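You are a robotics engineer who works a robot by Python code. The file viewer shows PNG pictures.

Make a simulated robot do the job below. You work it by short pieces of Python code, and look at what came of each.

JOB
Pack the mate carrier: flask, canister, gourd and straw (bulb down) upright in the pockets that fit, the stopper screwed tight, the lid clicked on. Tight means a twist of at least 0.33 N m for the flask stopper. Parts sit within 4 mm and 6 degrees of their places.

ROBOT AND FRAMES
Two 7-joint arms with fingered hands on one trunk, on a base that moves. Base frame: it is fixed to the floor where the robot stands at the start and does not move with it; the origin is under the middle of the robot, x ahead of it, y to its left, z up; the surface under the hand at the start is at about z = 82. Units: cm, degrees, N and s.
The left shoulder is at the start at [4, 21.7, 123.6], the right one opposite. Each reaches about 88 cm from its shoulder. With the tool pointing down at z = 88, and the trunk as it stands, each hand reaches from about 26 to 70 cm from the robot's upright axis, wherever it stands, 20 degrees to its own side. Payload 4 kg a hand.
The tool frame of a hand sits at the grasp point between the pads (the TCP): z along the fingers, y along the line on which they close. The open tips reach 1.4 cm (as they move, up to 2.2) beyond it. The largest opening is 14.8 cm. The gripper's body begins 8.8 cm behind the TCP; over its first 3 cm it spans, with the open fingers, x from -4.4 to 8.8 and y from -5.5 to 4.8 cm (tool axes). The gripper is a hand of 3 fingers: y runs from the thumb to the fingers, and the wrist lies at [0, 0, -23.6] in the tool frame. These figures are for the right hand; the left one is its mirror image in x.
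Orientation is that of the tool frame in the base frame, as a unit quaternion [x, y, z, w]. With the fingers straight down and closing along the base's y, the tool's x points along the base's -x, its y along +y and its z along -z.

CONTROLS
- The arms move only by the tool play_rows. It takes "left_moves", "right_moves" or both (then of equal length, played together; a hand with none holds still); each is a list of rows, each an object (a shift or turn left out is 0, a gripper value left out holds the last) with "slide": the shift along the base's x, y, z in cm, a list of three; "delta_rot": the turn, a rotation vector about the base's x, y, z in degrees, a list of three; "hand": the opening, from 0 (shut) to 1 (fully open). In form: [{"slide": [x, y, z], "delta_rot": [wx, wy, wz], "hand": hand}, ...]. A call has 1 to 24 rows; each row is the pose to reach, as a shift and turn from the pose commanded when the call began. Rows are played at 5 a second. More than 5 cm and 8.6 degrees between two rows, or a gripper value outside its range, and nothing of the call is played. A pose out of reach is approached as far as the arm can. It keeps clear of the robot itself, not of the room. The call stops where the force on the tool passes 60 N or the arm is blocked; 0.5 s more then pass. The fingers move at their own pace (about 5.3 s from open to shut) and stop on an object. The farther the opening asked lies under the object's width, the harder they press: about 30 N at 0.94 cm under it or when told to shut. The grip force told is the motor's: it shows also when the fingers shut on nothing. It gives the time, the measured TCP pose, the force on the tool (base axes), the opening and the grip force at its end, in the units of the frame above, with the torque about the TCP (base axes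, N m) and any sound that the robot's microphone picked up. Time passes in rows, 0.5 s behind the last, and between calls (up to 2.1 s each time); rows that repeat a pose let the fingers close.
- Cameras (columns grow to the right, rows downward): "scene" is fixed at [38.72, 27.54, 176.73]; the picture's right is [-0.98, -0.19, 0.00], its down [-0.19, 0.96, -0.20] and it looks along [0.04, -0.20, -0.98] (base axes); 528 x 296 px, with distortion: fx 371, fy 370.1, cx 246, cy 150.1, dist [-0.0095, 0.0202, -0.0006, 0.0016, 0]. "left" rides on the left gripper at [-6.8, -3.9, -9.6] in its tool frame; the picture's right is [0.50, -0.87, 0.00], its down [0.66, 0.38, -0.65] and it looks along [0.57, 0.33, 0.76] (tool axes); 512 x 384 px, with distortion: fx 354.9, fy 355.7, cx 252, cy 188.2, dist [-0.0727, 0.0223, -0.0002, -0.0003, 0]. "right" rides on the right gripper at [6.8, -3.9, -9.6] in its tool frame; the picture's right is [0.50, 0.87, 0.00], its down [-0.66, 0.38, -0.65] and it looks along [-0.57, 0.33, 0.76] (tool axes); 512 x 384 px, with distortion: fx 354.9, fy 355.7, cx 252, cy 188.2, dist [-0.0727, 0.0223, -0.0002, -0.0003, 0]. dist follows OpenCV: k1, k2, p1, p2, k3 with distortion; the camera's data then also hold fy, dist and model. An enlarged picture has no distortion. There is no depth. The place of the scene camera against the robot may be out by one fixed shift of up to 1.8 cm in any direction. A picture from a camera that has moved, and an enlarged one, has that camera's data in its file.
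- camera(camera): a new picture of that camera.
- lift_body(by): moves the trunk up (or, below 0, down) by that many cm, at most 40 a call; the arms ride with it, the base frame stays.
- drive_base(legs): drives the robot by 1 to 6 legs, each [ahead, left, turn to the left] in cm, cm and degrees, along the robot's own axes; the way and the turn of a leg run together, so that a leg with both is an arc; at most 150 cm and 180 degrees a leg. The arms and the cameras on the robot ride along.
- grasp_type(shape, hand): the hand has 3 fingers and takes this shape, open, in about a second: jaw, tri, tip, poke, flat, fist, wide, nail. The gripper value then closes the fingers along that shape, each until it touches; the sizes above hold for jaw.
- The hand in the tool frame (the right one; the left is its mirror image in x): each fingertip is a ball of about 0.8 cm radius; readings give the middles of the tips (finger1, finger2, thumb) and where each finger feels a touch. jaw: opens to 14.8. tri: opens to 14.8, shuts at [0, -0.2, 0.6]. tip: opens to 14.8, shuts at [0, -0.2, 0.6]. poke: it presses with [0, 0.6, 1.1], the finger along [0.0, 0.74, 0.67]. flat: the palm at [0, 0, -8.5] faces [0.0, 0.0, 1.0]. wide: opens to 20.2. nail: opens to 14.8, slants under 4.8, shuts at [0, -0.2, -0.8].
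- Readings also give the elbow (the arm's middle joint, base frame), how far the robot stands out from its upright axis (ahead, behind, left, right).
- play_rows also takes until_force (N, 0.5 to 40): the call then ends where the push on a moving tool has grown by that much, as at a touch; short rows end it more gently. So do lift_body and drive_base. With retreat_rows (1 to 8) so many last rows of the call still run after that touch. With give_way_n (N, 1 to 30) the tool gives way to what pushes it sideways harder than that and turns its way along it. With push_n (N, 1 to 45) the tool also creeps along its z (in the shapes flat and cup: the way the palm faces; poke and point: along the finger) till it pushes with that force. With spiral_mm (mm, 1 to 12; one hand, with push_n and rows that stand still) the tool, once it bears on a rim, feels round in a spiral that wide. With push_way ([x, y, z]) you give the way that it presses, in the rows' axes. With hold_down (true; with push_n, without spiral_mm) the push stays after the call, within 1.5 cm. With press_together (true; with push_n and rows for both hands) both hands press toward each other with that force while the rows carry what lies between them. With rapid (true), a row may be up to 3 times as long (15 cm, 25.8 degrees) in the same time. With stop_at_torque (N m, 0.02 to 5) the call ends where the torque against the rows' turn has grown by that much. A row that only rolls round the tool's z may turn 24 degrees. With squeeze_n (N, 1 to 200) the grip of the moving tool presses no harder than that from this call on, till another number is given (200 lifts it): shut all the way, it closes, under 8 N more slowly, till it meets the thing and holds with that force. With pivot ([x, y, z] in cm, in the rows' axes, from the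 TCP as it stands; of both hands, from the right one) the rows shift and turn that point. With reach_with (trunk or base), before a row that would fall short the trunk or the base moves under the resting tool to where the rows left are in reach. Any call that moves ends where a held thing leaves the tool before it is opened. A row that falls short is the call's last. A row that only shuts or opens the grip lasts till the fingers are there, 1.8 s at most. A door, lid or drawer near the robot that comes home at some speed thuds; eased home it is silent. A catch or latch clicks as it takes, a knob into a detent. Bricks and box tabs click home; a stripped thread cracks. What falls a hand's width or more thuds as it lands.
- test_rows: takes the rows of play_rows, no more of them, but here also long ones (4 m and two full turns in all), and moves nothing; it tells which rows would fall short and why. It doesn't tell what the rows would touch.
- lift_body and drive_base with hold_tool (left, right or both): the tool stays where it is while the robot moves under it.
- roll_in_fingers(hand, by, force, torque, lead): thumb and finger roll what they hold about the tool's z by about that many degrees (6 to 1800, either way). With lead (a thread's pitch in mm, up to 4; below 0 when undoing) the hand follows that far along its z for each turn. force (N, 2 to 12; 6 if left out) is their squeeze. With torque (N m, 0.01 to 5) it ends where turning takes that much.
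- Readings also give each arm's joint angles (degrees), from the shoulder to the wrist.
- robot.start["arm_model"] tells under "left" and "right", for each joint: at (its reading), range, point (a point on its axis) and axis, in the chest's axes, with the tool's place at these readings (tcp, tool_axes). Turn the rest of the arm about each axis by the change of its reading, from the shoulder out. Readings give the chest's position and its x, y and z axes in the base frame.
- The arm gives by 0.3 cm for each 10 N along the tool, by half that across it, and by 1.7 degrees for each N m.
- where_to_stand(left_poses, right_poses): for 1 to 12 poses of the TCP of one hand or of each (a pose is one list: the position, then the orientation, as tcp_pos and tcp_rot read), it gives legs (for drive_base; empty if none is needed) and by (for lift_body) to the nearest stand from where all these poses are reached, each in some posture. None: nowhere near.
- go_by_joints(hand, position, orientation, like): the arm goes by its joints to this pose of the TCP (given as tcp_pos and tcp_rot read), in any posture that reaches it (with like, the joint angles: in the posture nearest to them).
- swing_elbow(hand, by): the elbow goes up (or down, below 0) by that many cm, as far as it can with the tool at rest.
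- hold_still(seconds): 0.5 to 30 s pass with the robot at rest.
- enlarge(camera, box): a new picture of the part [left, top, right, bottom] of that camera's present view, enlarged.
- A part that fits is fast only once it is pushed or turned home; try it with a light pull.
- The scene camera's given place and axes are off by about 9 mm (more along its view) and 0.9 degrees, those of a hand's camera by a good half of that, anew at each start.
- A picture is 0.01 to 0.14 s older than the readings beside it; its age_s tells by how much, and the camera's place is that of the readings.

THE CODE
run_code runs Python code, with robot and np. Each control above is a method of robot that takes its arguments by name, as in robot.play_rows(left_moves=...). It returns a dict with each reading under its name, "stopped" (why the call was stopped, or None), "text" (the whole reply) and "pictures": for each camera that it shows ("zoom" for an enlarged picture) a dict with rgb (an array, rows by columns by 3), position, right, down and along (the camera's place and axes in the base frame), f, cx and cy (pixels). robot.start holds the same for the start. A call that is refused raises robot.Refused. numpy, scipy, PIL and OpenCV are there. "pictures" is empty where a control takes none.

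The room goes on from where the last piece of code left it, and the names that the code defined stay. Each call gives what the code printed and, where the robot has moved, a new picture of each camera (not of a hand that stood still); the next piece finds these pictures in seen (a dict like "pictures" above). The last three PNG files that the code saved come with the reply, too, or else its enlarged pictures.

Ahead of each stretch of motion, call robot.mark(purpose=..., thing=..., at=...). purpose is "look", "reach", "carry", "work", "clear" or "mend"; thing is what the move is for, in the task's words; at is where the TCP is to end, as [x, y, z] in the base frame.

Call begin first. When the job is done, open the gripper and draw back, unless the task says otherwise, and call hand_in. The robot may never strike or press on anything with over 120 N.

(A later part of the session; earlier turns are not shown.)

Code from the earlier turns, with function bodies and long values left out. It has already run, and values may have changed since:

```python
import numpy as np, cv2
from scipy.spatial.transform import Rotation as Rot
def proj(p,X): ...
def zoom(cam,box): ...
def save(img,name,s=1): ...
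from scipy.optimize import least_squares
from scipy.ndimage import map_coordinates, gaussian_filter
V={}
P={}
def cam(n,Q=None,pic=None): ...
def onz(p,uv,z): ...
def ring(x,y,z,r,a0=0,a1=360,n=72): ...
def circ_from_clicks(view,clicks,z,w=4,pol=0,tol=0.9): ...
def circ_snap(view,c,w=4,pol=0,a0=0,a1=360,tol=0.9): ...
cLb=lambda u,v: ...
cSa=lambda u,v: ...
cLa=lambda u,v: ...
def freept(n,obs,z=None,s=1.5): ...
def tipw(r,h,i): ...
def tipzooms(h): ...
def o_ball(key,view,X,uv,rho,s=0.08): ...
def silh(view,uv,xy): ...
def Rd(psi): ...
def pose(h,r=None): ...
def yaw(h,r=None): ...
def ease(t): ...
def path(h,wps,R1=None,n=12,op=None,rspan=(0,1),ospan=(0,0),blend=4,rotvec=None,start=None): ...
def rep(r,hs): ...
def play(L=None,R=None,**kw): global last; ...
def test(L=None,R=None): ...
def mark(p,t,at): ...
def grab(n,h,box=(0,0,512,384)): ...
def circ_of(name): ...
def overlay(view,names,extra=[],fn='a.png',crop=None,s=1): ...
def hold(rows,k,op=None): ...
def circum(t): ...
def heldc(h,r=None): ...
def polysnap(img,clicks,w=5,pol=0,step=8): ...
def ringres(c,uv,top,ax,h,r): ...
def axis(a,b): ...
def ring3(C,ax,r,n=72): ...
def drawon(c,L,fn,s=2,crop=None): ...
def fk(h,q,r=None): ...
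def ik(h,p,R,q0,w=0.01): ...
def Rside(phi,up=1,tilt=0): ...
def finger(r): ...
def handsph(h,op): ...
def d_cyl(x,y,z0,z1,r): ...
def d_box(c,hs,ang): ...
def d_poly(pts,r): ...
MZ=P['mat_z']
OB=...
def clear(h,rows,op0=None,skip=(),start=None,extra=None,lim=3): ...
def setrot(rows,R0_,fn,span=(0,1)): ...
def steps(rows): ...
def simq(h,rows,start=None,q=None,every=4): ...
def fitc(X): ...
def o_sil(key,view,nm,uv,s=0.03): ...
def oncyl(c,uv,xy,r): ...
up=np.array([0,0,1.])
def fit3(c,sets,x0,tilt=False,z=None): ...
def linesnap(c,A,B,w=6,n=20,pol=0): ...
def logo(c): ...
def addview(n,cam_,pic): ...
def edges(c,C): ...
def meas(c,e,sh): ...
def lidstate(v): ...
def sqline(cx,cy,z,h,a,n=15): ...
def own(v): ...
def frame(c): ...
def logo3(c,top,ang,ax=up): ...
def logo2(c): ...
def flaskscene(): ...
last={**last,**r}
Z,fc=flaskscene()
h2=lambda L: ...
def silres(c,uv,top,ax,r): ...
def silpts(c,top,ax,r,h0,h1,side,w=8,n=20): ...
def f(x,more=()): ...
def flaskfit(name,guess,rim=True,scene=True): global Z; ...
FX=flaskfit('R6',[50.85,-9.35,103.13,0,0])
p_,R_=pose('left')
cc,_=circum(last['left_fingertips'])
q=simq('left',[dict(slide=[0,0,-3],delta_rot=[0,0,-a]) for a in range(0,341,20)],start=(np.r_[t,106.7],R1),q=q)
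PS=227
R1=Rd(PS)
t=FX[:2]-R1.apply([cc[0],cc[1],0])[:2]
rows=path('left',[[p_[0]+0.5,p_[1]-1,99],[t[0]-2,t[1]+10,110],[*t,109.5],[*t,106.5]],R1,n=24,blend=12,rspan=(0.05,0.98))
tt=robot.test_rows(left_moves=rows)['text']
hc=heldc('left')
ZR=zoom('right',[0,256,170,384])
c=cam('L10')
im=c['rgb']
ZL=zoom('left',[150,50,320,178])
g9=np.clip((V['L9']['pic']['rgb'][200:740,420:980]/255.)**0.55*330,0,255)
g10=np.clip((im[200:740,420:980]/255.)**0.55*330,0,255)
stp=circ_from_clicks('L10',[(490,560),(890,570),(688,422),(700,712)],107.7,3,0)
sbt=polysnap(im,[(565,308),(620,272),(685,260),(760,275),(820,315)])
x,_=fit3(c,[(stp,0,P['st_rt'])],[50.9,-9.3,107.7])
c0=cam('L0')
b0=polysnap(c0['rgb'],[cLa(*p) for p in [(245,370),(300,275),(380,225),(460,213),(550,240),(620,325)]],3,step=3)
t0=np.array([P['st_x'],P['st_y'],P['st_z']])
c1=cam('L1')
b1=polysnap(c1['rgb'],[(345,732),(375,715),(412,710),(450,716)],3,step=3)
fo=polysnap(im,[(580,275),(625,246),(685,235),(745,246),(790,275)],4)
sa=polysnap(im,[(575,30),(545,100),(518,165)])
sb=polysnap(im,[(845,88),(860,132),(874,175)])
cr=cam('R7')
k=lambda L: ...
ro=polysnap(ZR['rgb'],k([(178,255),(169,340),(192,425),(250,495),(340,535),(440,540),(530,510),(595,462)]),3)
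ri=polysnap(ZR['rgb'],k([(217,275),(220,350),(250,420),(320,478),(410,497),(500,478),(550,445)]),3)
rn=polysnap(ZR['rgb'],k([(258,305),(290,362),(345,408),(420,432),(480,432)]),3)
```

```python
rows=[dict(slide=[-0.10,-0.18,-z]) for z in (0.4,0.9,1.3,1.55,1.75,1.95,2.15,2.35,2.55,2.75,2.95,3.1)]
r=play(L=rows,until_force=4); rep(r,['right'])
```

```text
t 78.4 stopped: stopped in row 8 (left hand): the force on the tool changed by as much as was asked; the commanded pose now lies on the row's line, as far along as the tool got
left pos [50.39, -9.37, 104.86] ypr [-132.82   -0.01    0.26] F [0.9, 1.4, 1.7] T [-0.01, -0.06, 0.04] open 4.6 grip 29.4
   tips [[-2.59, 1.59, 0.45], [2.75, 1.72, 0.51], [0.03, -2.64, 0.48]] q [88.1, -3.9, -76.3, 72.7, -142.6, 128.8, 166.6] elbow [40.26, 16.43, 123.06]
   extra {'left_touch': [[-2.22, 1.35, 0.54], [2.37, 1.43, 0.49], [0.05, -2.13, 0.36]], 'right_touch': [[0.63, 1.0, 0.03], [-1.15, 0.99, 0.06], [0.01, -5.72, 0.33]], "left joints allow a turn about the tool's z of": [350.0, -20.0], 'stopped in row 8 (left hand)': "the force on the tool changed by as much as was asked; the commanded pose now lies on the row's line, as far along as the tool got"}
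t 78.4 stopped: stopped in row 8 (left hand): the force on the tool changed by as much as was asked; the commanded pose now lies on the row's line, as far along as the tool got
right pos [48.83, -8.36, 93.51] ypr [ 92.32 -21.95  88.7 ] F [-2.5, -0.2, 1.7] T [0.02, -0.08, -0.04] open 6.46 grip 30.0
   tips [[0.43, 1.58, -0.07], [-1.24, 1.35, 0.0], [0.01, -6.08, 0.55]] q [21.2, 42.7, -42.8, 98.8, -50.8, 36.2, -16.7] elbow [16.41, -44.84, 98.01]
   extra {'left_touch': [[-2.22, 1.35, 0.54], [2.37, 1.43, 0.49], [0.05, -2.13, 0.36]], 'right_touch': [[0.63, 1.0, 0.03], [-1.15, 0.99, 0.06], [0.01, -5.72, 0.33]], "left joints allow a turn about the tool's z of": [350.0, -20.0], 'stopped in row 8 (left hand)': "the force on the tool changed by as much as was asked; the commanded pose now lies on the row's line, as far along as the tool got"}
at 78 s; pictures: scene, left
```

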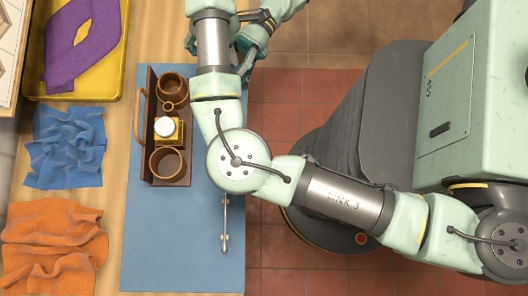

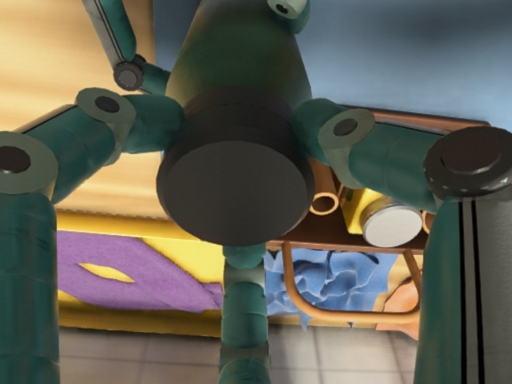

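```python
ZR2=zoom('right',[0,256,170,384]); save(np.hstack([ZR['rgb'],ZR2['rgb']]),'b.png',1.5)
grab('L11','left'); g11=np.clip((V['L11']['pic']['rgb'][0:740,420:980]/255.)**0.55*330,0,255); g10=np.clip((V['L10']['pic']['rgb'][0:740,420:980]/255.)**0.55*330,0,255); save(np.hstack([g10,g11]),'a.png',1.2)
```

```text
at 78 s; pictures: b.png, a.png
```

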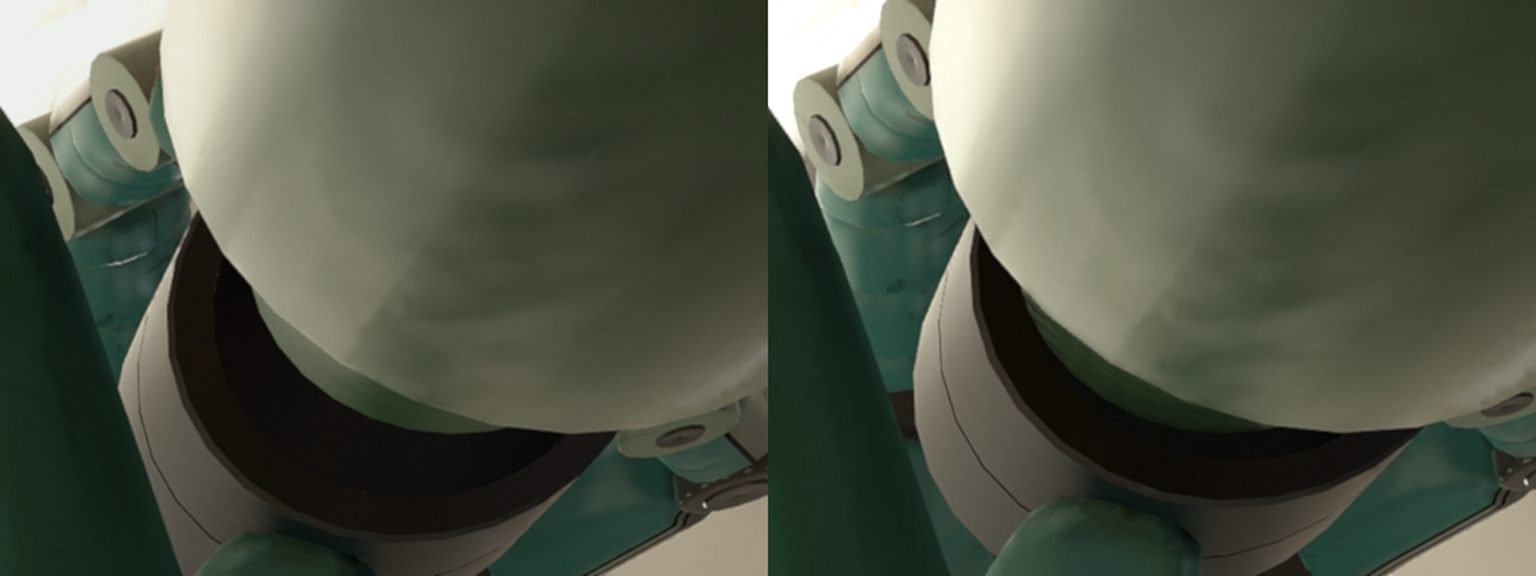

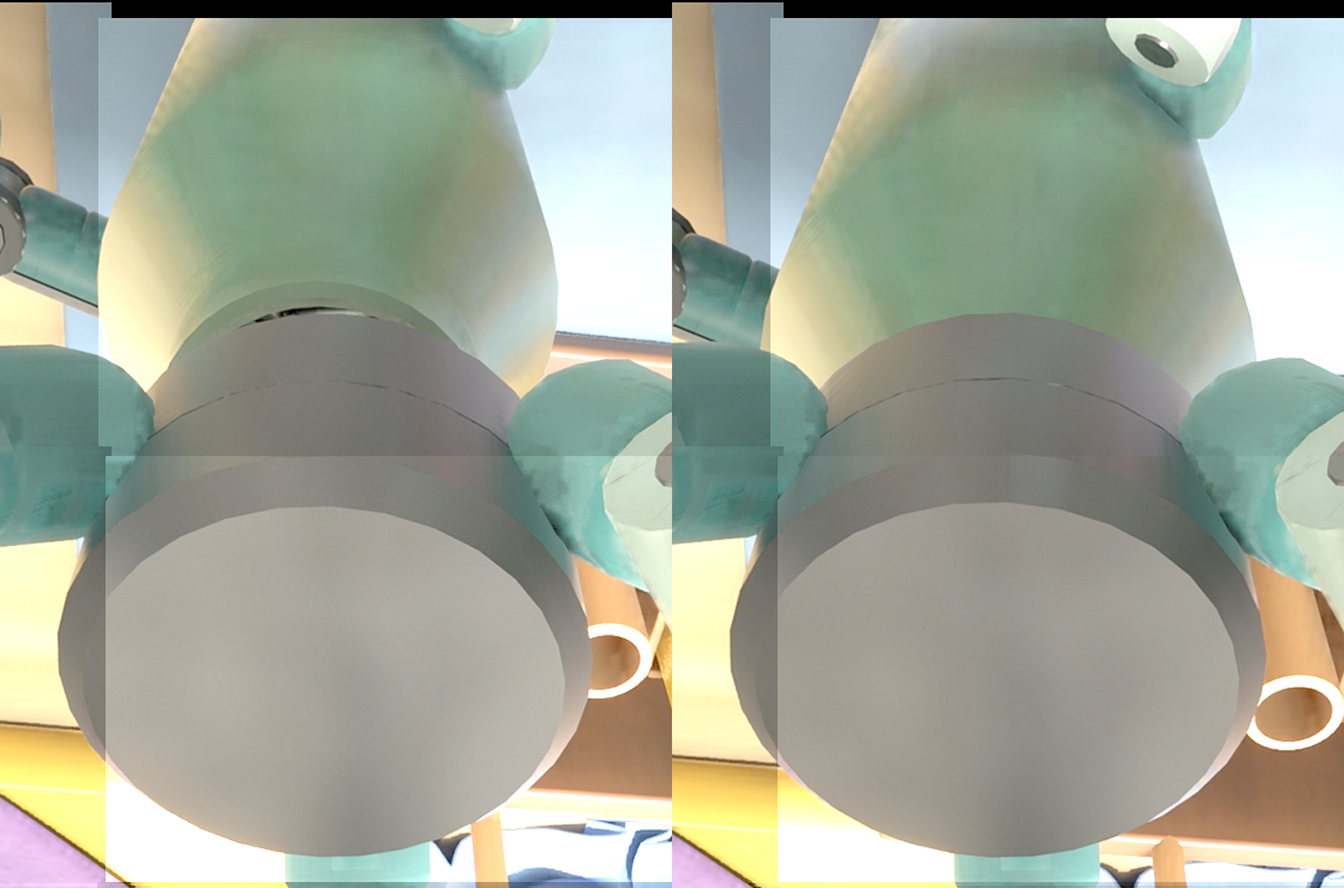

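```python
cr2=dict(cr); cr2['rgb']=ZR2['rgb']; k2=lambda L:(np.array(L,float)-[768,0]+.5)/1.5-.5
gg=np.clip((ZR2['rgb']/255.)**0.5*420,0,255)
ro2=polysnap(ZR2['rgb'],k2([(972,240),(975,320),(1015,410),(1090,474),(1200,505),(1300,494),(1385,455)]),3)
rn2=polysnap(gg,k2([(1030,308),(1060,362),(1113,408),(1188,432),(1248,432)]),3); ri2=polysnap(gg,k2([(1080,398),(1140,440),(1220,457),(1290,452),(1325,442)]),4)
print('outer',fit3(cr2,[(ro2,0,2.53)],[51,-9.4,103.05],z=103.05),'inner',fit3(cr2,[(ri2,0,2.13)],[51,-9.4,103.05],z=103.05),'\nneck',fit3(cr2,[(rn2,0,2.09)],[51,-9.4,103.1],z=103.05))
print('before outer',fit3(cr,[(ro,0,2.53)],[51,-9.4,104.8],z=104.82))
for v,L1_,L2_ in (('L10',[(575,30),(545,100),(518,165)],[(845,88),(860,132),(874,175)]),('L11',[(585,35),(550,120),(515,205)],[(868,135),(880,170),(894,215)])):
    c=cam(v); stp=circ_from_clicks(v,[(490,560),(890,570),(688,421),(700,712)],107.7,4,0); x,_=fit3(c,[(stp,0,P['st_rt'])],[50.9,-9.3,106.7])
    sa=polysnap(c['rgb'],L1_);sb=polysnap(c['rgb'],L2_); print(v,x,'sil',np.median(silres(c,sa,x[:3],up,3.38)),np.median(silres(c,sb,x[:3],up,3.38)),c['right'])
cg=dict(cr2);cg['rgb']=gg; drawon(cg,[onz(cr2,q,103) for q in (ro2,rn2,ri2)],'a.png',2)
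```

```text
outer (array([ 50.87,  -9.51, 103.05,   0.  ,   0.  ]), np.float64(0.003)) inner (array([ 50.86,  -9.49, 103.05,  -0.  ,  -0.  ]), np.float64(0.006)) 
neck (array([ 51.09,  -9.41, 103.05,   0.  ,   0.  ]), np.float64(0.004))
before outer (array([ 51.04,  -9.29, 104.82,   0.  ,   0.  ]), np.float64(0.005))
L10 [ 51.23  -9.09 107.8    0.    -0.  ] sil 0.23423291289327097 -0.06473963537962035 [-0.29  0.96  0.01]
L11 [ 50.88  -9.25 106.03   0.    -0.  ] sil -0.051801968683033106 -0.02732658402559851 [-0.29  0.96  0.01]
at 78 s; pictures: a.png
```

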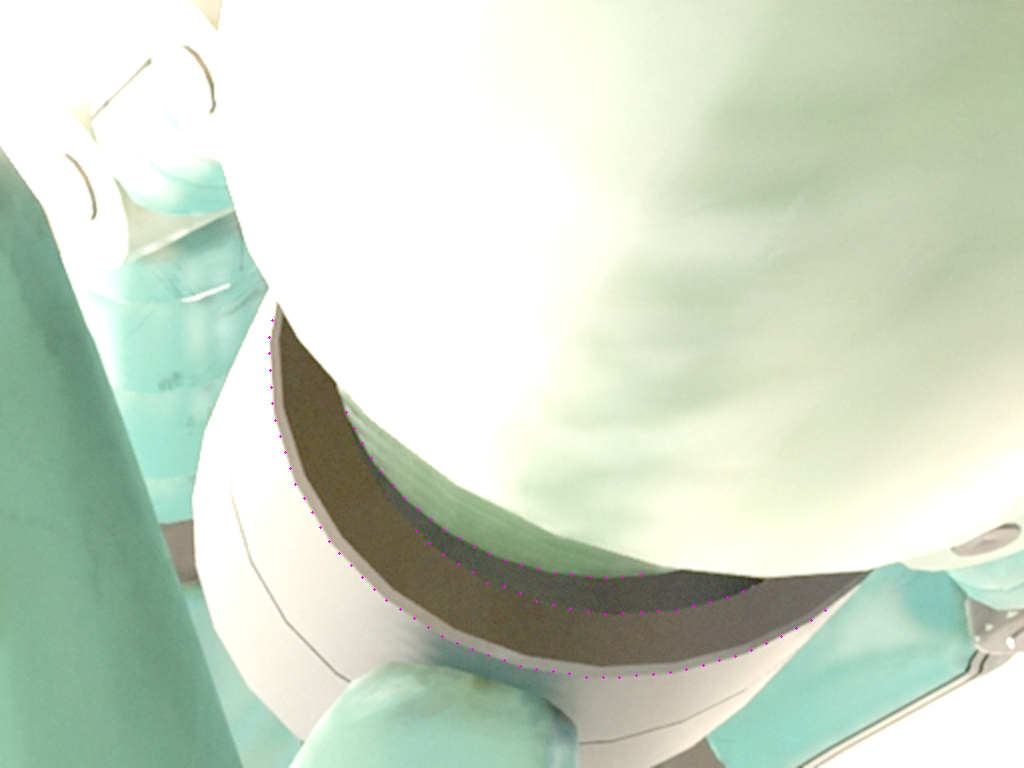

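```python
mark('work','stopper',[50.6,-9.3,103.6])
rows=[dict(slide=[0.20,0.07,z]) for z in (0.08,-0.05,-0.2,-0.35,-0.5,-0.65,-0.8,-0.95,-1.1,-1.25,-1.4,-1.55)]
r=play(L=rows,until_force=6); rep(r,['right'])
ZR3=zoom('right',[0,256,170,384]); save(np.clip((ZR3['rgb']/255.)**0.6*330,0,255),'b.png',1.5)
```

```text
t 81.2 stopped: stopped in row 11 (left hand): the force on the tool changed by as much as was asked; the commanded pose now lies on the row's line, as far along as the tool got
left pos [50.71, -9.48, 104.05] ypr [-132.82    0.09    0.21] F [1.3, 1.2, 2.2] T [-0.03, -0.05, 0.02] open 4.56 grip 30.4
   tips [[-2.59, 1.59, 0.45], [2.75, 1.72, 0.51], [0.03, -2.64, 0.48]] q [87.3, -3.9, -76.6, 72.2, -142.8, 127.9, 166.5] elbow [40.28, 16.43, 122.36]
   extra {'left_touch': [[-2.17, 1.38, 0.56], [2.39, 1.51, 0.57], [0.03, -2.15, 0.48]], 'right_touch': [[0.61, 1.02, 0.07], [-1.24, 0.85, 0.02], [0.02, -5.66, 0.27]], "left joints allow a turn about the tool's z of": [350.0, -10.0], 'stopped in row 11 (left hand)': "the force on the tool changed by as much as was asked; the commanded pose now lies on the row's line, as far along as the tool got"}
t 81.2 stopped: stopped in row 11 (left hand): the force on the tool changed by as much as was asked; the commanded pose now lies on the row's line, as far along as the tool got
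right pos [48.96, -8.46, 93.33] ypr [ 92.31 -22.17  88.7 ] F [-0.4, -0.6, 2.7] T [-0.01, -0.07, -0.01] open 6.46 grip 29.6
   tips [[0.5, 1.47, 0.05], [-1.24, 1.35, 0.0], [0.01, -6.08, 0.55]] q [21.2, 42.7, -42.8, 98.8, -50.8, 36.2, -16.7] elbow [16.41, -44.84, 98.01]
   extra {'left_touch': [[-2.17, 1.38, 0.56], [2.39, 1.51, 0.57], [0.03, -2.15, 0.48]], 'right_touch': [[0.61, 1.02, 0.07], [-1.24, 0.85, 0.02], [0.02, -5.66, 0.27]], "left joints allow a turn about the tool's z of": [350.0, -10.0], 'stopped in row 11 (left hand)': "the force on the tool changed by as much as was asked; the commanded pose now lies on the row's line, as far along as the tool got"}
at 81 s; pictures: scene, left, b.png
```

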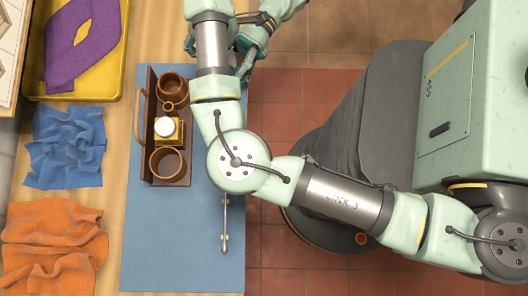

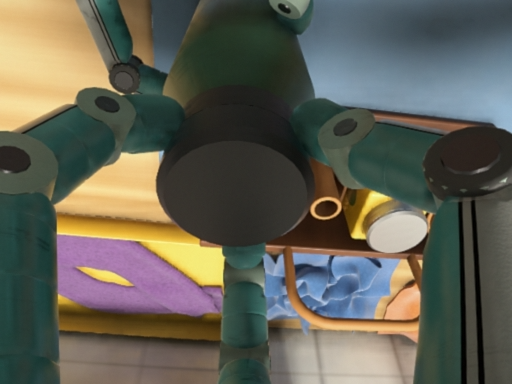

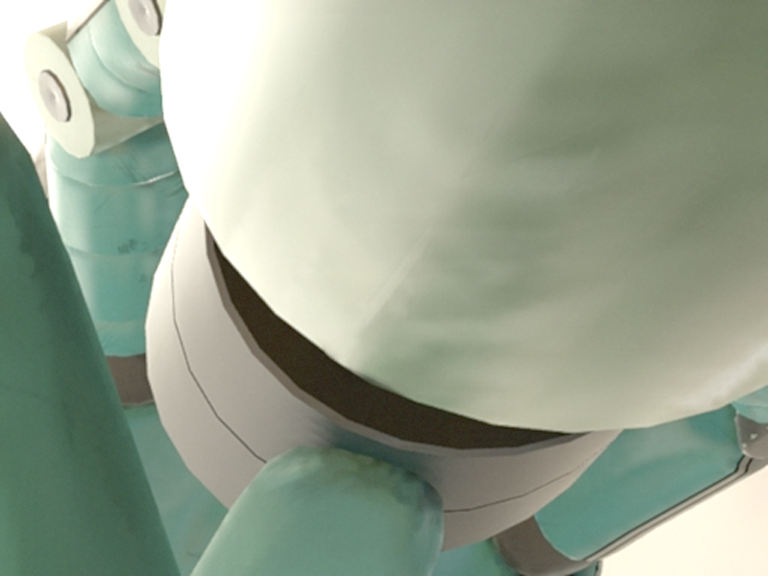

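```python
p_,R_=pose('left'); pv_tool=R_.inv().apply([0.40,-0.08,0]); print(pv_tool)
def turn(total,step,tq,push=5):
    p_,R_=pose('left'); n=int(round(total/step)); rows=[dict(delta_rot=[0,0,-float(total*(i+1)/n)]) for i in range(n)]
    r=play(L=rows,pivot=[float(v) for v in R_.apply(pv_tool)],push_n=push,stop_at_torque=tq); rep(r,['right']); return r
try: r=turn(240,12,0.25)
except robot.Refused as e: print(e)
```

```text
[ 0.21  0.35 -0.  ]
t 85.8 stopped: None
left pos [51.12, -9.96, 103.93] ypr [-12.74   0.46   0.05] F [-1.3, -2.9, 5.4] T [-0.01, -0.01, 0.03] open 4.59 grip 30.3
   tips [[-2.59, 1.59, 0.45], [2.75, 1.72, 0.51], [0.03, -2.64, 0.48]] q [102.3, -4.7, -102.0, 69.8, -104.1, 98.9, -61.1] elbow [39.61, 15.67, 130.38]
   extra {'left_touch': [[-2.21, 1.38, 0.5], [2.42, 1.43, 0.39], [-0.03, -2.13, 0.32]], 'right_touch': [[0.63, 1.01, -0.05], [-1.19, 0.84, 0.06], [-0.06, -5.69, 0.29]], "left joints allow a turn about the tool's z of": [110.0, -260.0]}
t 85.8 stopped: None
right pos [48.98, -8.42, 93.34] ypr [ 92.15 -21.99  88.72] F [-0.7, 2.5, 1.9] T [0.0, -0.01, 0.01] open 6.47 grip 30.3
   tips [[0.5, 1.47, 0.05], [-1.23, 1.39, 0.15], [0.01, -6.08, 0.55]] q [21.4, 42.6, -42.9, 98.7, -50.8, 36.3, -16.6] elbow [16.41, -44.84, 98.01]
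   extra {'left_touch': [[-2.21, 1.38, 0.5], [2.42, 1.43, 0.39], [-0.03, -2.13, 0.32]], 'right_touch': [[0.63, 1.01, -0.05], [-1.19, 0.84, 0.06], [-0.06, -5.69, 0.29]], "left joints allow a turn about the tool's z of": [110.0, -260.0]}
at 86 s; pictures: scene, left
```

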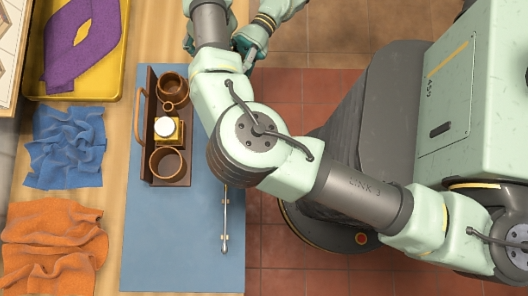

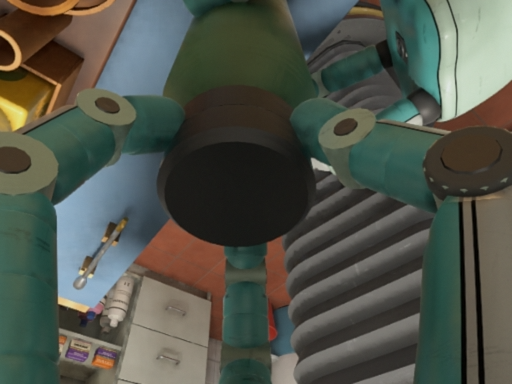

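```python
def stopz():
    Zs=zoom('right',[0,256,170,384]); return Zs
ZR4=stopz()
r=turn(102,6,0.40)
ZR5=stopz(); save(np.hstack([np.clip((z['rgb'][100:,60:460]/255.)**0.6*330,0,255) for z in (ZR3,ZR4,ZR5)]),'b.png',1.25)
```

```text
t 89.8 stopped: None
left pos [50.49, -9.41, 103.81] ypr [-114.5    -0.1     0.06] F [0.8, -0.1, 5.0] T [0.0, -0.04, 0.05] open 4.59 grip 29.6
   tips [[-2.59, 1.59, 0.45], [2.75, 1.72, 0.51], [0.03, -2.64, 0.48]] q [105.3, -4.6, -106.8, 72.1, -97.7, 93.5, -160.3] elbow [39.26, 16.04, 132.14]
   extra {'left_touch': [[-2.23, 1.37, 0.52], [2.37, 1.46, 0.44], [0.12, -2.11, 0.45]], 'right_touch': [[0.59, 0.98, 0.03], [-1.17, 0.9, 0.03], [-0.03, -5.66, 0.26]], "left joints allow a turn about the tool's z of": [10.0, -360.0]}
t 89.8 stopped: None
right pos [48.99, -8.46, 93.33] ypr [ 92.27 -22.1   88.75] F [-0.4, 1.0, 2.6] T [0.01, -0.03, -0.02] open 6.47 grip 30.2
   tips [[0.5, 1.47, 0.05], [-1.23, 1.36, 0.0], [0.01, -6.08, 0.55]] q [21.2, 42.7, -42.8, 98.7, -50.8, 36.2, -16.7] elbow [16.41, -44.84, 98.01]
   extra {'left_touch': [[-2.23, 1.37, 0.52], [2.37, 1.46, 0.44], [0.12, -2.11, 0.45]], 'right_touch': [[0.59, 0.98, 0.03], [-1.17, 0.9, 0.03], [-0.03, -5.66, 0.26]], "left joints allow a turn about the tool's z of": [10.0, -360.0]}
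at 90 s; pictures: scene, left, b.png
```

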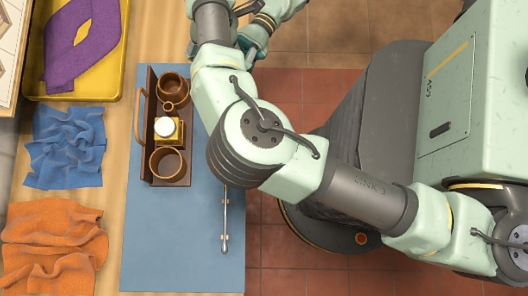

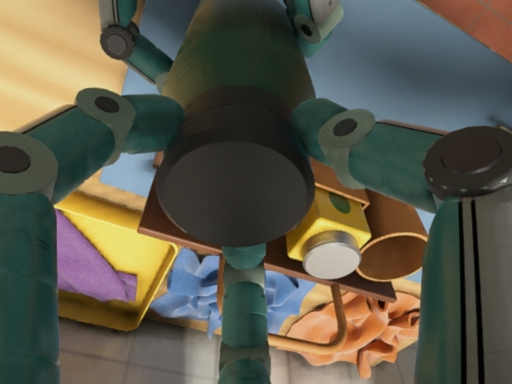

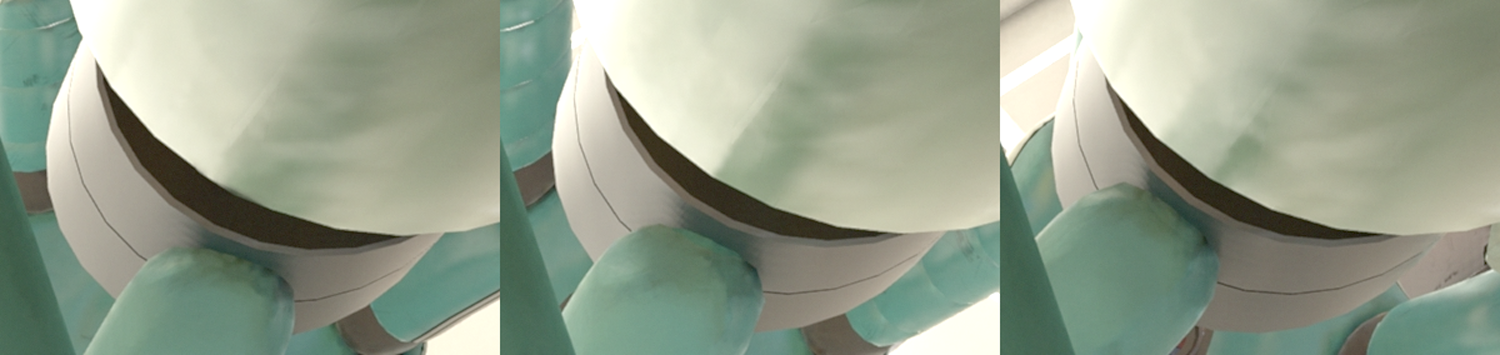

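```python
p_,R_=pose('left')
ang=[6,20]+list(np.linspace(42,280,12))+[294,300]
rows=[dict(hand=7.0/14.8)]+[dict(delta_rot=[0,0,float(a)]) for a in ang]+[dict(delta_rot=[0,0,300.],hand=0.0) for _ in range(2)]
r=play(L=rows,pivot=[float(v) for v in R_.apply(pv_tool)]); rep(r,['right']); print(circum(last['left_fingertips']),heldc('left'))
```

```text
t 97.6 stopped: None
left pos [50.68, -9.14, 103.5] ypr [-174.84    0.     -0.  ] F [0.0, 1.4, -0.6] T [-0.06, -0.02, -0.04] open 4.35 grip 30.2
   tips [[-2.46, 1.47, 0.53], [3.02, 1.74, 0.43], [-0.03, -2.51, 0.44]] q [94.3, -2.4, -89.2, 72.9, -122.8, 111.9, 134.0] elbow [40.19, 17.1, 126.37]
   extra {'left_mean force': [0.14, 0.93, 0.04], 'left_touch': [[-2.17, 1.32, 0.39], [2.65, 1.63, 0.52], [-0.12, -2.06, 0.52]], 'right_mean force': [-0.36, -0.55, 2.78], 'right_touch': [[0.63, 0.85, 0.03], [-1.21, 0.95, -0.07], [-0.02, -5.66, 0.18]], "left joints allow a turn about the tool's z of": [310.0, -60.0]}
t 97.6 stopped: None
right pos [48.96, -8.44, 93.46] ypr [ 92.15 -21.99  88.72] F [-0.3, 0.4, 2.8] T [0.03, -0.06, 0.02] open 6.47 grip 29.6
   tips [[0.5, 1.47, 0.05], [-1.17, 1.28, -0.01], [0.01, -6.08, 0.55]] q [21.2, 42.8, -42.8, 98.8, -50.8, 36.4, -16.7] elbow [16.26, -44.83, 97.73]
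   extra {'left_mean force': [0.14, 0.93, 0.04], 'left_touch': [[-2.17, 1.32, 0.39], [2.65, 1.63, 0.52], [-0.12, -2.06, 0.52]], 'right_mean force': [-0.36, -0.55, 2.78], 'right_touch': [[0.63, 0.85, 0.03], [-1.21, 0.95, -0.07], [-0.02, -5.66, 0.18]], "left joints allow a turn about the tool's z of": [310.0, -60.0]}
(array([0.34, 0.45]), np.float64(2.978667766025313)) [ 51.06  -9.55 103.  ]
at 98 s; pictures: scene, left
```

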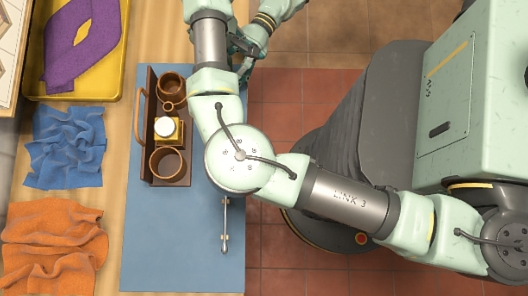

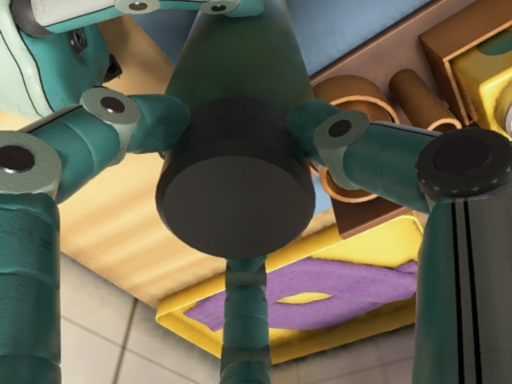

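```python
pv_tool=np.array([0.39,0.43,0])
r=turn(144,6,0.40)
```

```text
t 102.9 stopped: None
left pos [51.69, -9.69, 103.26] ypr [41.58  0.09 -0.4 ] F [-0.1, -1.5, 3.4] T [-0.01, 0.01, 0.07] open 4.39 grip 29.5
   tips [[-2.46, 1.47, 0.53], [3.09, 1.72, 0.45], [-0.03, -2.51, 0.44]] q [101.4, -4.4, -102.0, 68.9, -104.6, 98.4, -7.5] elbow [39.77, 15.91, 130.16]
   extra {'left_touch': [[-2.05, 1.24, 0.53], [2.73, 1.52, 0.45], [0.0, -1.94, 0.58]], 'right_touch': [[0.67, 0.93, -0.02], [-1.21, 0.8, -0.08], [0.02, -5.77, 0.21]], "left joints allow a turn about the tool's z of": [160.0, -200.0]}
t 102.9 stopped: None
right pos [48.95, -8.39, 93.46] ypr [ 92.15 -21.99  88.72] F [-0.3, 1.0, 2.0] T [0.02, -0.02, 0.01] open 6.46 grip 29.6
   tips [[0.58, 1.36, 0.01], [-1.17, 1.28, -0.01], [0.02, -6.21, 0.5]] q [21.3, 42.7, -42.9, 98.7, -50.8, 36.2, -16.6] elbow [16.39, -45.15, 97.95]
   extra {'left_touch': [[-2.05, 1.24, 0.53], [2.73, 1.52, 0.45], [0.0, -1.94, 0.58]], 'right_touch': [[0.67, 0.93, -0.02], [-1.21, 0.8, -0.08], [0.02, -5.77, 0.21]], "left joints allow a turn about the tool's z of": [160.0, -200.0]}
at 103 s; pictures: scene, left
```

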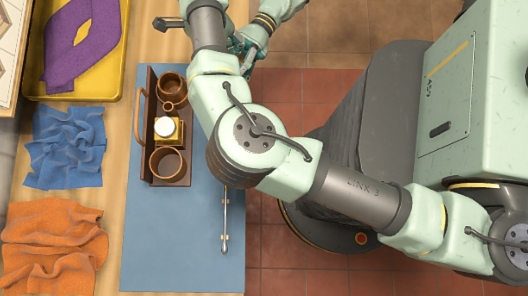

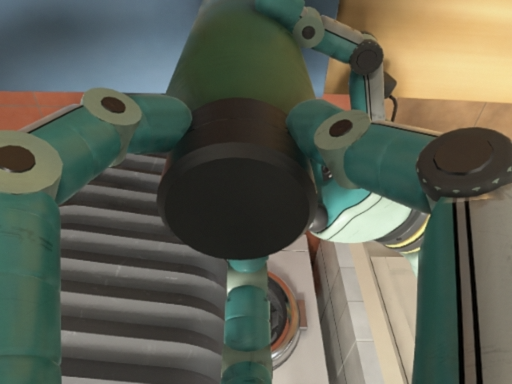

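```python
r=turn(120,5,0.38)
```

```text
t 108.3 stopped: None
left pos [50.76, -10.13, 103.15] ypr [-78.8    0.18   0.15] F [-1.7, 0.7, 5.2] T [0.06, 0.01, 0.06] open 4.42 grip 30.0
   tips [[-2.43, 1.4, 0.42], [3.09, 1.72, 0.45], [-0.03, -2.51, 0.44]] q [104.8, -5.6, -107.4, 70.7, -97.3, 93.0, -124.7] elbow [39.1, 15.32, 131.9]
   extra {'left_touch': [[-2.12, 1.17, 0.54], [2.72, 1.49, 0.47], [-0.01, -2.04, 0.5]], 'right_touch': [[0.56, 0.94, -0.01], [-1.2, 0.75, 0.0], [0.0, -5.86, 0.23]], "left joints allow a turn about the tool's z of": [40.0, -320.0]}
t 108.3 stopped: None
right pos [48.96, -8.39, 93.46] ypr [ 92.15 -21.99  88.72] F [0.3, 0.4, 0.8] T [0.0, 0.02, 0.01] open 6.46 grip 29.8
   tips [[0.58, 1.36, 0.01], [-1.17, 1.28, -0.01], [0.02, -6.21, 0.5]] q [21.3, 42.7, -42.8, 98.6, -50.8, 36.3, -16.6] elbow [16.39, -45.15, 97.95]
   extra {'left_touch': [[-2.12, 1.17, 0.54], [2.72, 1.49, 0.47], [-0.01, -2.04, 0.5]], 'right_touch': [[0.56, 0.94, -0.01], [-1.2, 0.75, 0.0], [0.0, -5.86, 0.23]], "left joints allow a turn about the tool's z of": [40.0, -320.0]}
at 108 s; pictures: scene, left
```

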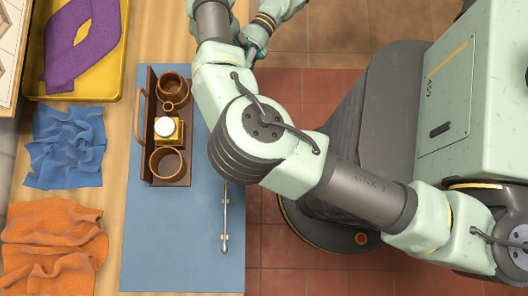

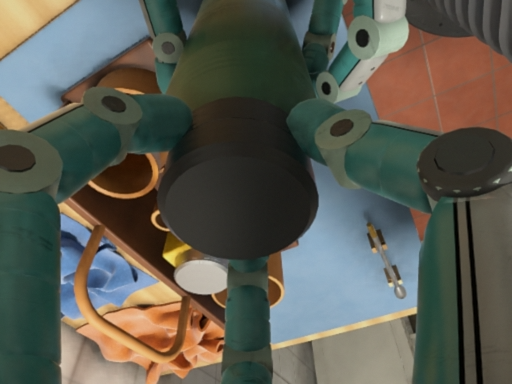

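```python
ZR6=stopz()
def seam(Zs,z0):
    c=dict(cr);c['rgb']=Zs['rgb']; g=gaussian_filter(Zs['rgb'].astype(float).sum(2),0.7)-gaussian_filter(Zs['rgb'].astype(float).sum(2),2.5); best=[]
    a0=np.degrees(np.arctan2(*(c['position'][:2]-[51.09,-9.41])[::-1]))
    for dx in np.arange(-.15,.16,.03):
      for z in np.arange(102.6,104.0,0.02):
        uv=proj(c,ring(51.09+dx,-9.41,z,2.58,a0-60,a0+70,60)); v=map_coordinates(g,[uv[:,1],uv[:,0]],order=1); best.append((np.clip(v,-15,15).mean(),dx,z))
    return np.round(min(best),2)
for z_ in (ZR3,ZR4,ZR5,ZR6): print(seam(z_,103.5))
save(np.hstack([np.clip((z['rgb'][100:,60:460]/255.)**0.6*330,0,255) for z in (ZR3,ZR5,ZR6)]),'b.png',1.25)
```

```text
[ -6.95   0.   103.64]
[ -7.45   0.   103.34]
[ -7.96   0.   103.36]
[ -9.18   0.06 103.22]
at 108 s; pictures: b.png
```

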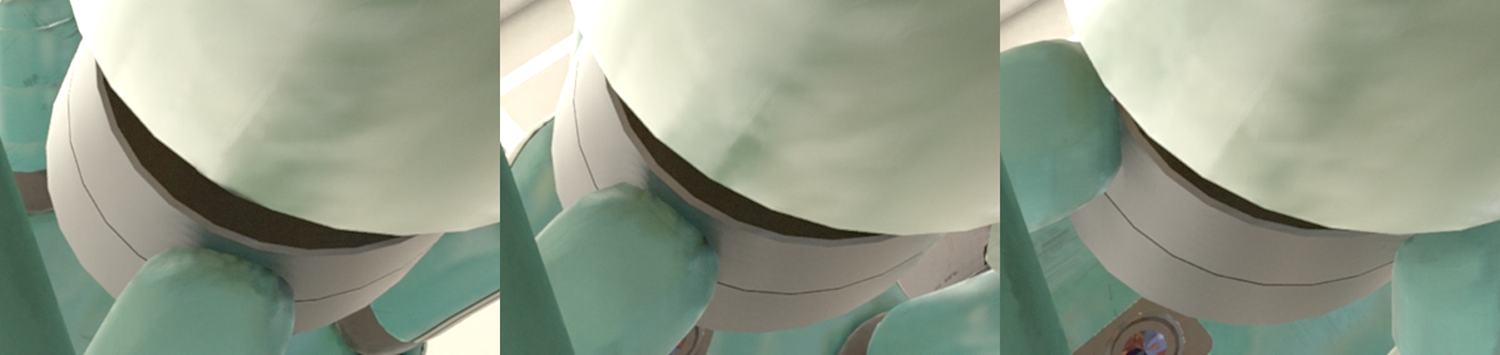

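```python
r=turn(40,4,0.38)
```

```text
t 110.8 stopped: None
left pos [50.53, -9.72, 103.12] ypr [-118.41    0.08    0.35] F [-0.6, 0.0, 4.6] T [-0.01, -0.01, 0.05] open 4.41 grip 30.3
   tips [[-2.43, 1.4, 0.42], [3.0, 1.72, 0.56], [-0.03, -2.51, 0.44]] q [105.6, -5.3, -108.6, 71.8, -95.7, 91.7, -163.8] elbow [38.75, 15.48, 132.4]
   extra {'left_touch': [[-2.12, 1.22, 0.52], [2.66, 1.51, 0.49], [0.02, -2.17, 0.4]], 'right_touch': [[0.59, 0.89, 0.01], [-1.17, 0.75, -0.05], [0.05, -5.83, 0.25]], "left joints allow a turn about the tool's z of": [0.0, -360.0]}
t 110.8 stopped: None
right pos [48.95, -8.4, 93.46] ypr [ 92.22 -21.94  88.8 ] F [0.6, 0.9, 2.0] T [0.01, -0.03, -0.03] open 6.46 grip 30.0
   tips [[0.58, 1.36, 0.01], [-1.17, 1.28, -0.01], [0.02, -6.21, 0.5]] q [21.3, 42.7, -42.8, 98.7, -50.8, 36.3, -16.6] elbow [16.39, -45.15, 97.95]
   extra {'left_touch': [[-2.12, 1.22, 0.52], [2.66, 1.51, 0.49], [0.02, -2.17, 0.4]], 'right_touch': [[0.59, 0.89, 0.01], [-1.17, 0.75, -0.05], [0.05, -5.83, 0.25]], "left joints allow a turn about the tool's z of": [0.0, -360.0]}
at 111 s; pictures: scene, left
```

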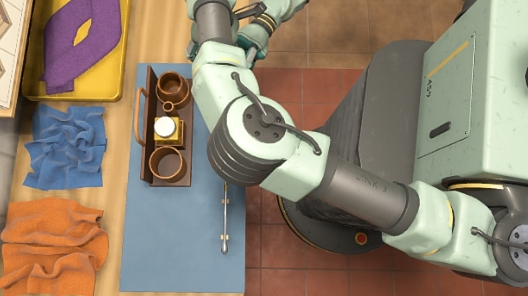

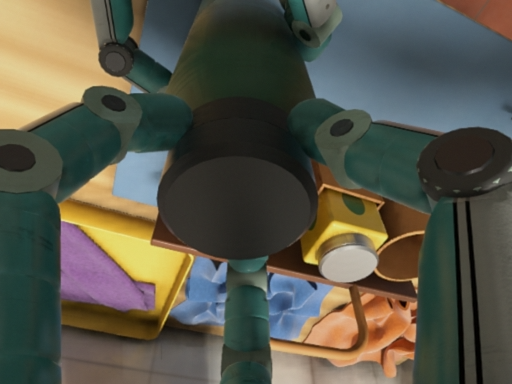

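```python
print(seam(stopz(),103.2))
p_,R_=pose('left'); A=260.; Rn=Rot.from_euler('z',A,degrees=True)*R_; sl=Rn.apply([0.29,0.13,0])+[0,0,0.55]
ang=[6,20]+list(np.linspace(42,240,10))+[254,A]
rows=[dict(hand=7.0/14.8)]+[dict(delta_rot=[0,0,float(a)],slide=[float(v) for v in sl*a/A]) for a in ang]; rows=hold(rows,2,op=0)
r=play(L=rows,pivot=[float(v) for v in R_.apply(pv_tool)]); cc,_=circum(last['left_fingertips']); print(cc,heldc('left'))
assert last['left_grip_force']>25
pv_tool=np.array([cc[0]+0.05,cc[1],0])
r=turn(120,5,0.38)
```

```text
[ -7.39   0.03 103.18]
Traceback (most recent call last):
  File "code60", line 6, in <module>
    r=play(L=rows,pivot=[float(v) for v in R_.apply(pv_tool)]); cc,_=circum(last['left_fingertips']); print(cc,heldc('left'))
  File "code10", line 36, in play
    r=robot.play_rows(**a,**kw); last={**last,**r}; rep(r,[h for h,m in(('left',L),('right',R)) if m is not None]); return r
Refused: row 4 steps farther than a row can; nothing moved
at 111 s; pictures: scene, 458_zoom.png
```

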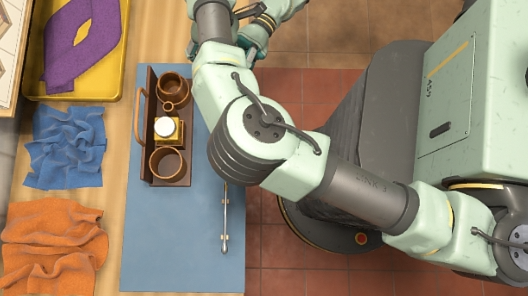

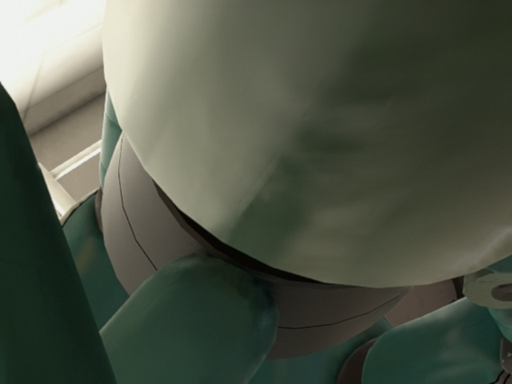

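```python
ang=[6,20]+list(np.linspace(40,240,11))+[254,A]
rows=[dict(hand=7.0/14.8)]+[dict(delta_rot=[0,0,float(a)],slide=[float(v) for v in (sl if a==A else [0,0,sl[2]])]) for a in ang]; rows=hold(rows,2,op=0)
r=play(L=rows,pivot=[float(v) for v in R_.apply(pv_tool)]); cc,_=circum(last['left_fingertips']); print(cc,heldc('left'))
assert last['left_grip_force']>25
pv_tool=np.array([cc[0]+0.05,cc[1],0])
r=turn(120,5,0.38)
print(seam(stopz(),103.2))
```

```text
Traceback (most recent call last):
  File "code61", line 4, in <module>
    r=play(L=rows,pivot=[float(v) for v in R_.apply(pv_tool)]); cc,_=circum(last['left_fingertips']); print(cc,heldc('left'))
  File "code10", line 36, in play
    r=robot.play_rows(**a,**kw); last={**last,**r}; rep(r,[h for h,m in(('left',L),('right',R)) if m is not None]); return r
Refused: row 4 steps farther than a row can; nothing moved
at 111 s; pictures: scene
```

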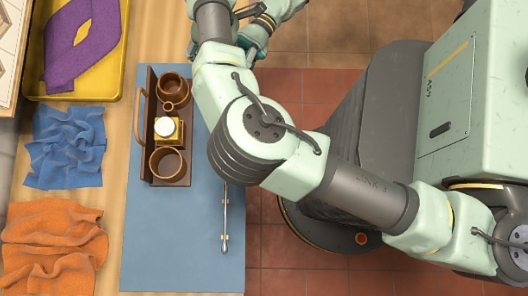

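```python
sl=R_.apply([0.29,0.13,0])+[0,0,0.55]
rows=[dict(hand=7.0/14.8)]+[dict(delta_rot=[0,0,float(a)],slide=[float(v) for v in sl]) for a in ang]; rows=hold(rows,2,op=0)
r=play(L=rows,pivot=[float(v) for v in R_.apply([0.1,0.3,0])]); cc,_=circum(last['left_fingertips']); print(cc,heldc('left'))
assert last['left_grip_force']>25
pv_tool=np.array([cc[0]+0.05,cc[1],0])
r=turn(120,5,0.38)
print(seam(stopz(),103.2))
```

```text
t 117.3 stopped: None
left pos [51.13, -9.28, 103.23] ypr [140.99   0.18  -0.18] F [0.6, -0.5, -0.1] T [-0.03, -0.02, 0.03] open 4.33 grip 30.3
   tips [[-2.55, 1.62, 0.55], [2.77, 1.6, 0.54], [-0.03, -2.67, 0.52]] q [99.8, -3.3, -99.1, 71.3, -109.0, 101.2, 92.9] elbow [39.79, 16.48, 129.19]
   extra {'left_mean force': [0.69, 0.02, -0.04], 'left_touch': [[-2.33, 1.24, 0.52], [2.35, 1.54, 0.58], [0.16, -2.24, 0.52]], 'right_mean force': [-0.18, 0.33, 2.87], 'right_touch': [[0.62, 0.89, -0.02], [-1.17, 0.77, 0.01], [-0.01, -5.72, 0.18]], "left joints allow a turn about the tool's z of": [260.0, -100.0]}
[0.11 0.29] [ 51.02  -9.58 102.73]
t 121.3 stopped: stopped in row 15 (left hand): the torque grew by the amount asked; the commanded pose is now the measured one
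left pos [51.49, -9.66, 103.14] ypr [72.59  0.16  0.02] F [-0.6, -1.3, 1.3] T [-0.03, 0.07, 0.33] open 4.44 grip 29.8
   tips [[-2.59, 1.7, 0.5], [2.96, 1.55, 0.68], [-0.03, -2.67, 0.52]] q [102.2, -4.7, -103.6, 69.4, -102.7, 97.0, 24.4] elbow [39.36, 15.55, 130.67]
   extra {'left_touch': [[-2.17, 1.51, 0.51], [2.54, 1.46, 0.6], [0.08, -2.19, 0.53]], 'right_touch': [[0.64, 0.9, 0.02], [-1.27, 0.85, 0.14], [0.05, -5.71, 0.35]], "left joints allow a turn about the tool's z of": [190.0, -150.0], 'stopped in row 15 (left hand)': 'the torque grew by the amount asked; the commanded pose is now the measured one'}
t 121.3 stopped: stopped in row 15 (left hand): the torque grew by the amount asked; the commanded pose is now the measured one
right pos [49.0, -8.46, 93.46] ypr [ 92.21 -23.34  88.82] F [0.4, 0.5, 2.5] T [0.02, -0.01, -0.32] open 6.45 grip 30.0
   tips [[0.58, 1.36, 0.01], [-1.22, 1.31, 0.08], [0.01, -6.17, 0.4]] q [20.5, 42.7, -42.4, 99.4, -50.6, 34.6, -16.2] elbow [15.78, -44.82, 97.93]
   extra {'left_touch': [[-2.17, 1.51, 0.51], [2.54, 1.46, 0.6], [0.08, -2.19, 0.53]], 'right_touch': [[0.64, 0.9, 0.02], [-1.27, 0.85, 0.14], [0.05, -5.71, 0.35]], "left joints allow a turn about the tool's z of": [190.0, -150.0], 'stopped in row 15 (left hand)': 'the torque grew by the amount asked; the commanded pose is now the measured one'}
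[ -7.27   0.   103.1 ]
at 121 s; pictures: scene, left, 465_zoom.png
```

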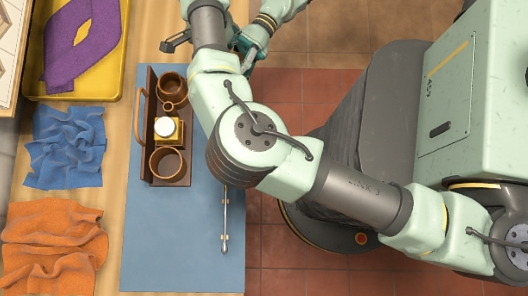

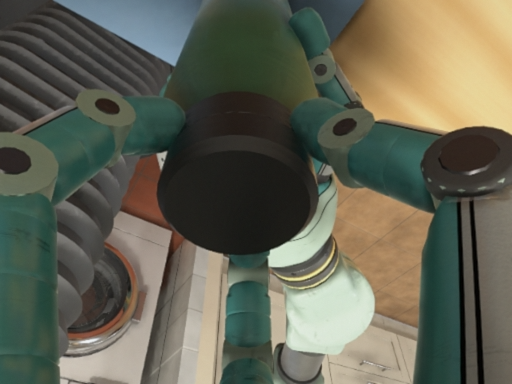

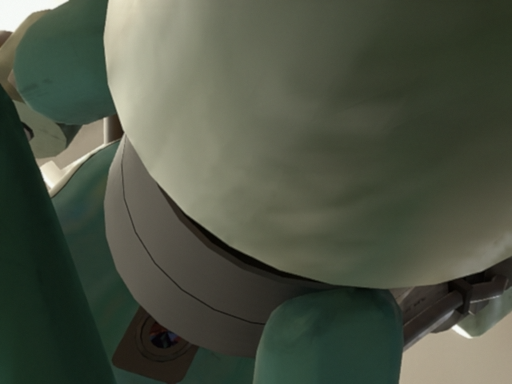

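```python
p_,R_=pose('left')
rows=[dict(delta_rot=[0,0,-a]) for a in (1.,2.,3.,4.,4.,4.)]
r=play(L=rows,pivot=[float(v) for v in R_.apply(pv_tool)],stop_at_torque=0.2); rep(r,['right'])
```

```text
t 123.7 stopped: None
left pos [51.48, -9.63, 103.15] ypr [69.06  0.16  0.03] F [0.8, -2.2, 0.9] T [-0.09, 0.1, 0.54] open 4.43 grip 30.3
   tips [[-2.59, 1.64, 0.53], [2.96, 1.55, 0.68], [-0.03, -2.67, 0.52]] q [102.3, -4.6, -103.8, 69.5, -102.5, 96.8, 20.9] elbow [39.72, 15.9, 130.67]
   extra {'left_mean force': [0.21, -1.83, 0.68], 'left_touch': [[-2.07, 1.45, 0.44], [2.46, 1.51, 0.61], [0.12, -2.06, 0.5]], 'right_mean force': [-0.3, 2.06, 2.65], 'right_touch': [[0.65, 0.94, -0.04], [-1.14, 0.75, 0.07], [-0.01, -5.65, 0.4]], "left joints allow a turn about the tool's z of": [190.0, -170.0]}
t 123.7 stopped: None
right pos [48.98, -8.43, 93.46] ypr [ 92.24 -23.45  88.94] F [-1.0, 2.2, 2.9] T [0.02, -0.06, -0.49] open 6.43 grip 29.7
   tips [[0.58, 1.36, 0.01], [-1.22, 1.31, 0.08], [0.01, -6.17, 0.4]] q [20.3, 42.6, -42.4, 99.6, -50.6, 34.2, -16.1] elbow [16.16, -45.09, 97.93]
   extra {'left_mean force': [0.21, -1.83, 0.68], 'left_touch': [[-2.07, 1.45, 0.44], [2.46, 1.51, 0.61], [0.12, -2.06, 0.5]], 'right_mean force': [-0.3, 2.06, 2.65], 'right_touch': [[0.65, 0.94, -0.04], [-1.14, 0.75, 0.07], [-0.01, -5.65, 0.4]], "left joints allow a turn about the tool's z of": [190.0, -170.0]}
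at 124 s; pictures: scene, left
```

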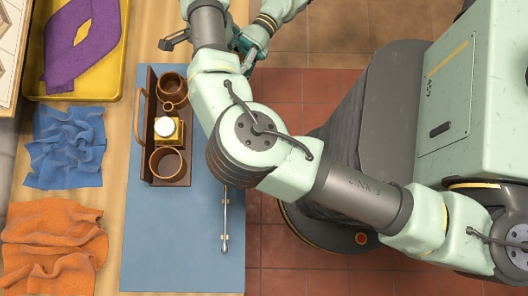

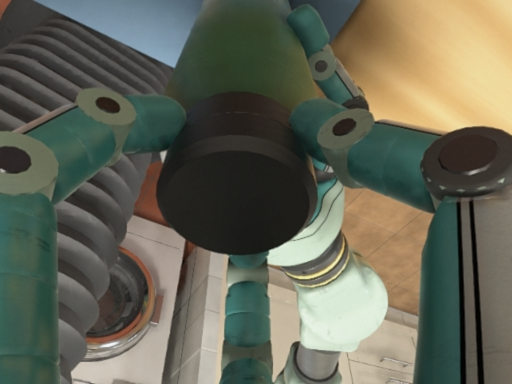

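```python
p_,R_=pose('right'); hc=heldc('left'); OB['flask']=d_cyl(hc[0],hc[1],MZ,100.6,3.4); OB['flneck']=d_cyl(hc[0],hc[1],100,104.7,2.7)
end=p_+R_.apply([0,-0.6,-14])+[0,0,2]
rows=[dict(slide=[0,0,0],hand=1.0),dict(slide=[0,0,0])]+path('right',[p_+R_.apply([0,-0.5,-3]),end],None,n=9); clear('right',rows[2:],13)
tt=robot.test_rows(right_moves=rows)['text']; print(tt); assert tt.startswith('every')
mark('clear','flask',end)
r=play(R=rows[:1]); rep(r,['left'])
```

```text
right {'flask': (0.46, 'th', 0), 'table': (1.6, 'cam', 0), 'flneck': (2.58, 'f2', 1)}
every row is in reach
right fingertips at the last pose, as now bent (base frame): [[42.7, -20.9, 95.1], [42.7, -20.8, 96.9], [49.8, -23.4, 96.1]]
t 126.2 stopped: None
right pos [49.05, -8.43, 93.54] ypr [ 92.17 -22.68  88.86] F [-1.0, -0.2, 0.1] T [0.0, -0.02, -0.02] open 14.72 grip 0.0
   tips [[7.12, 4.08, 0.57], [-7.09, 4.12, 0.61], [0.01, -8.21, 0.63]] q [20.9, 42.6, -42.7, 99.2, -50.7, 35.2, -16.3] elbow [15.99, -44.63, 97.9]
   extra {'left_mean force': [-0.37, -0.05, 0.79], 'left_touch': [[-2.02, 1.46, 0.48], [2.44, 1.61, 0.55], [0.12, -2.14, 0.51]], 'right_mean force': [-0.35, 0.5, 0.43], "right joints allow a turn about the tool's z of": [280.0, -160.0]}
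t 126.2 stopped: None
left pos [51.41, -9.54, 103.19] ypr [68.08  0.38  0.16] F [-1.2, 0.8, 0.8] T [-0.04, 0.15, 0.0] open 4.43 grip 30.4
   tips [[-2.45, 1.83, 0.5], [2.96, 1.55, 0.68], [-0.03, -2.67, 0.52]] q [102.4, -4.6, -103.8, 69.6, -102.4, 96.8, 20.0] elbow [39.72, 15.9, 130.67]
   extra {'left_mean force': [-0.37, -0.05, 0.79], 'left_touch': [[-2.02, 1.46, 0.48], [2.44, 1.61, 0.55], [0.12, -2.14, 0.51]], 'right_mean force': [-0.35, 0.5, 0.43], "right joints allow a turn about the tool's z of": [280.0, -160.0]}
at 126 s; pictures: scene, right
```

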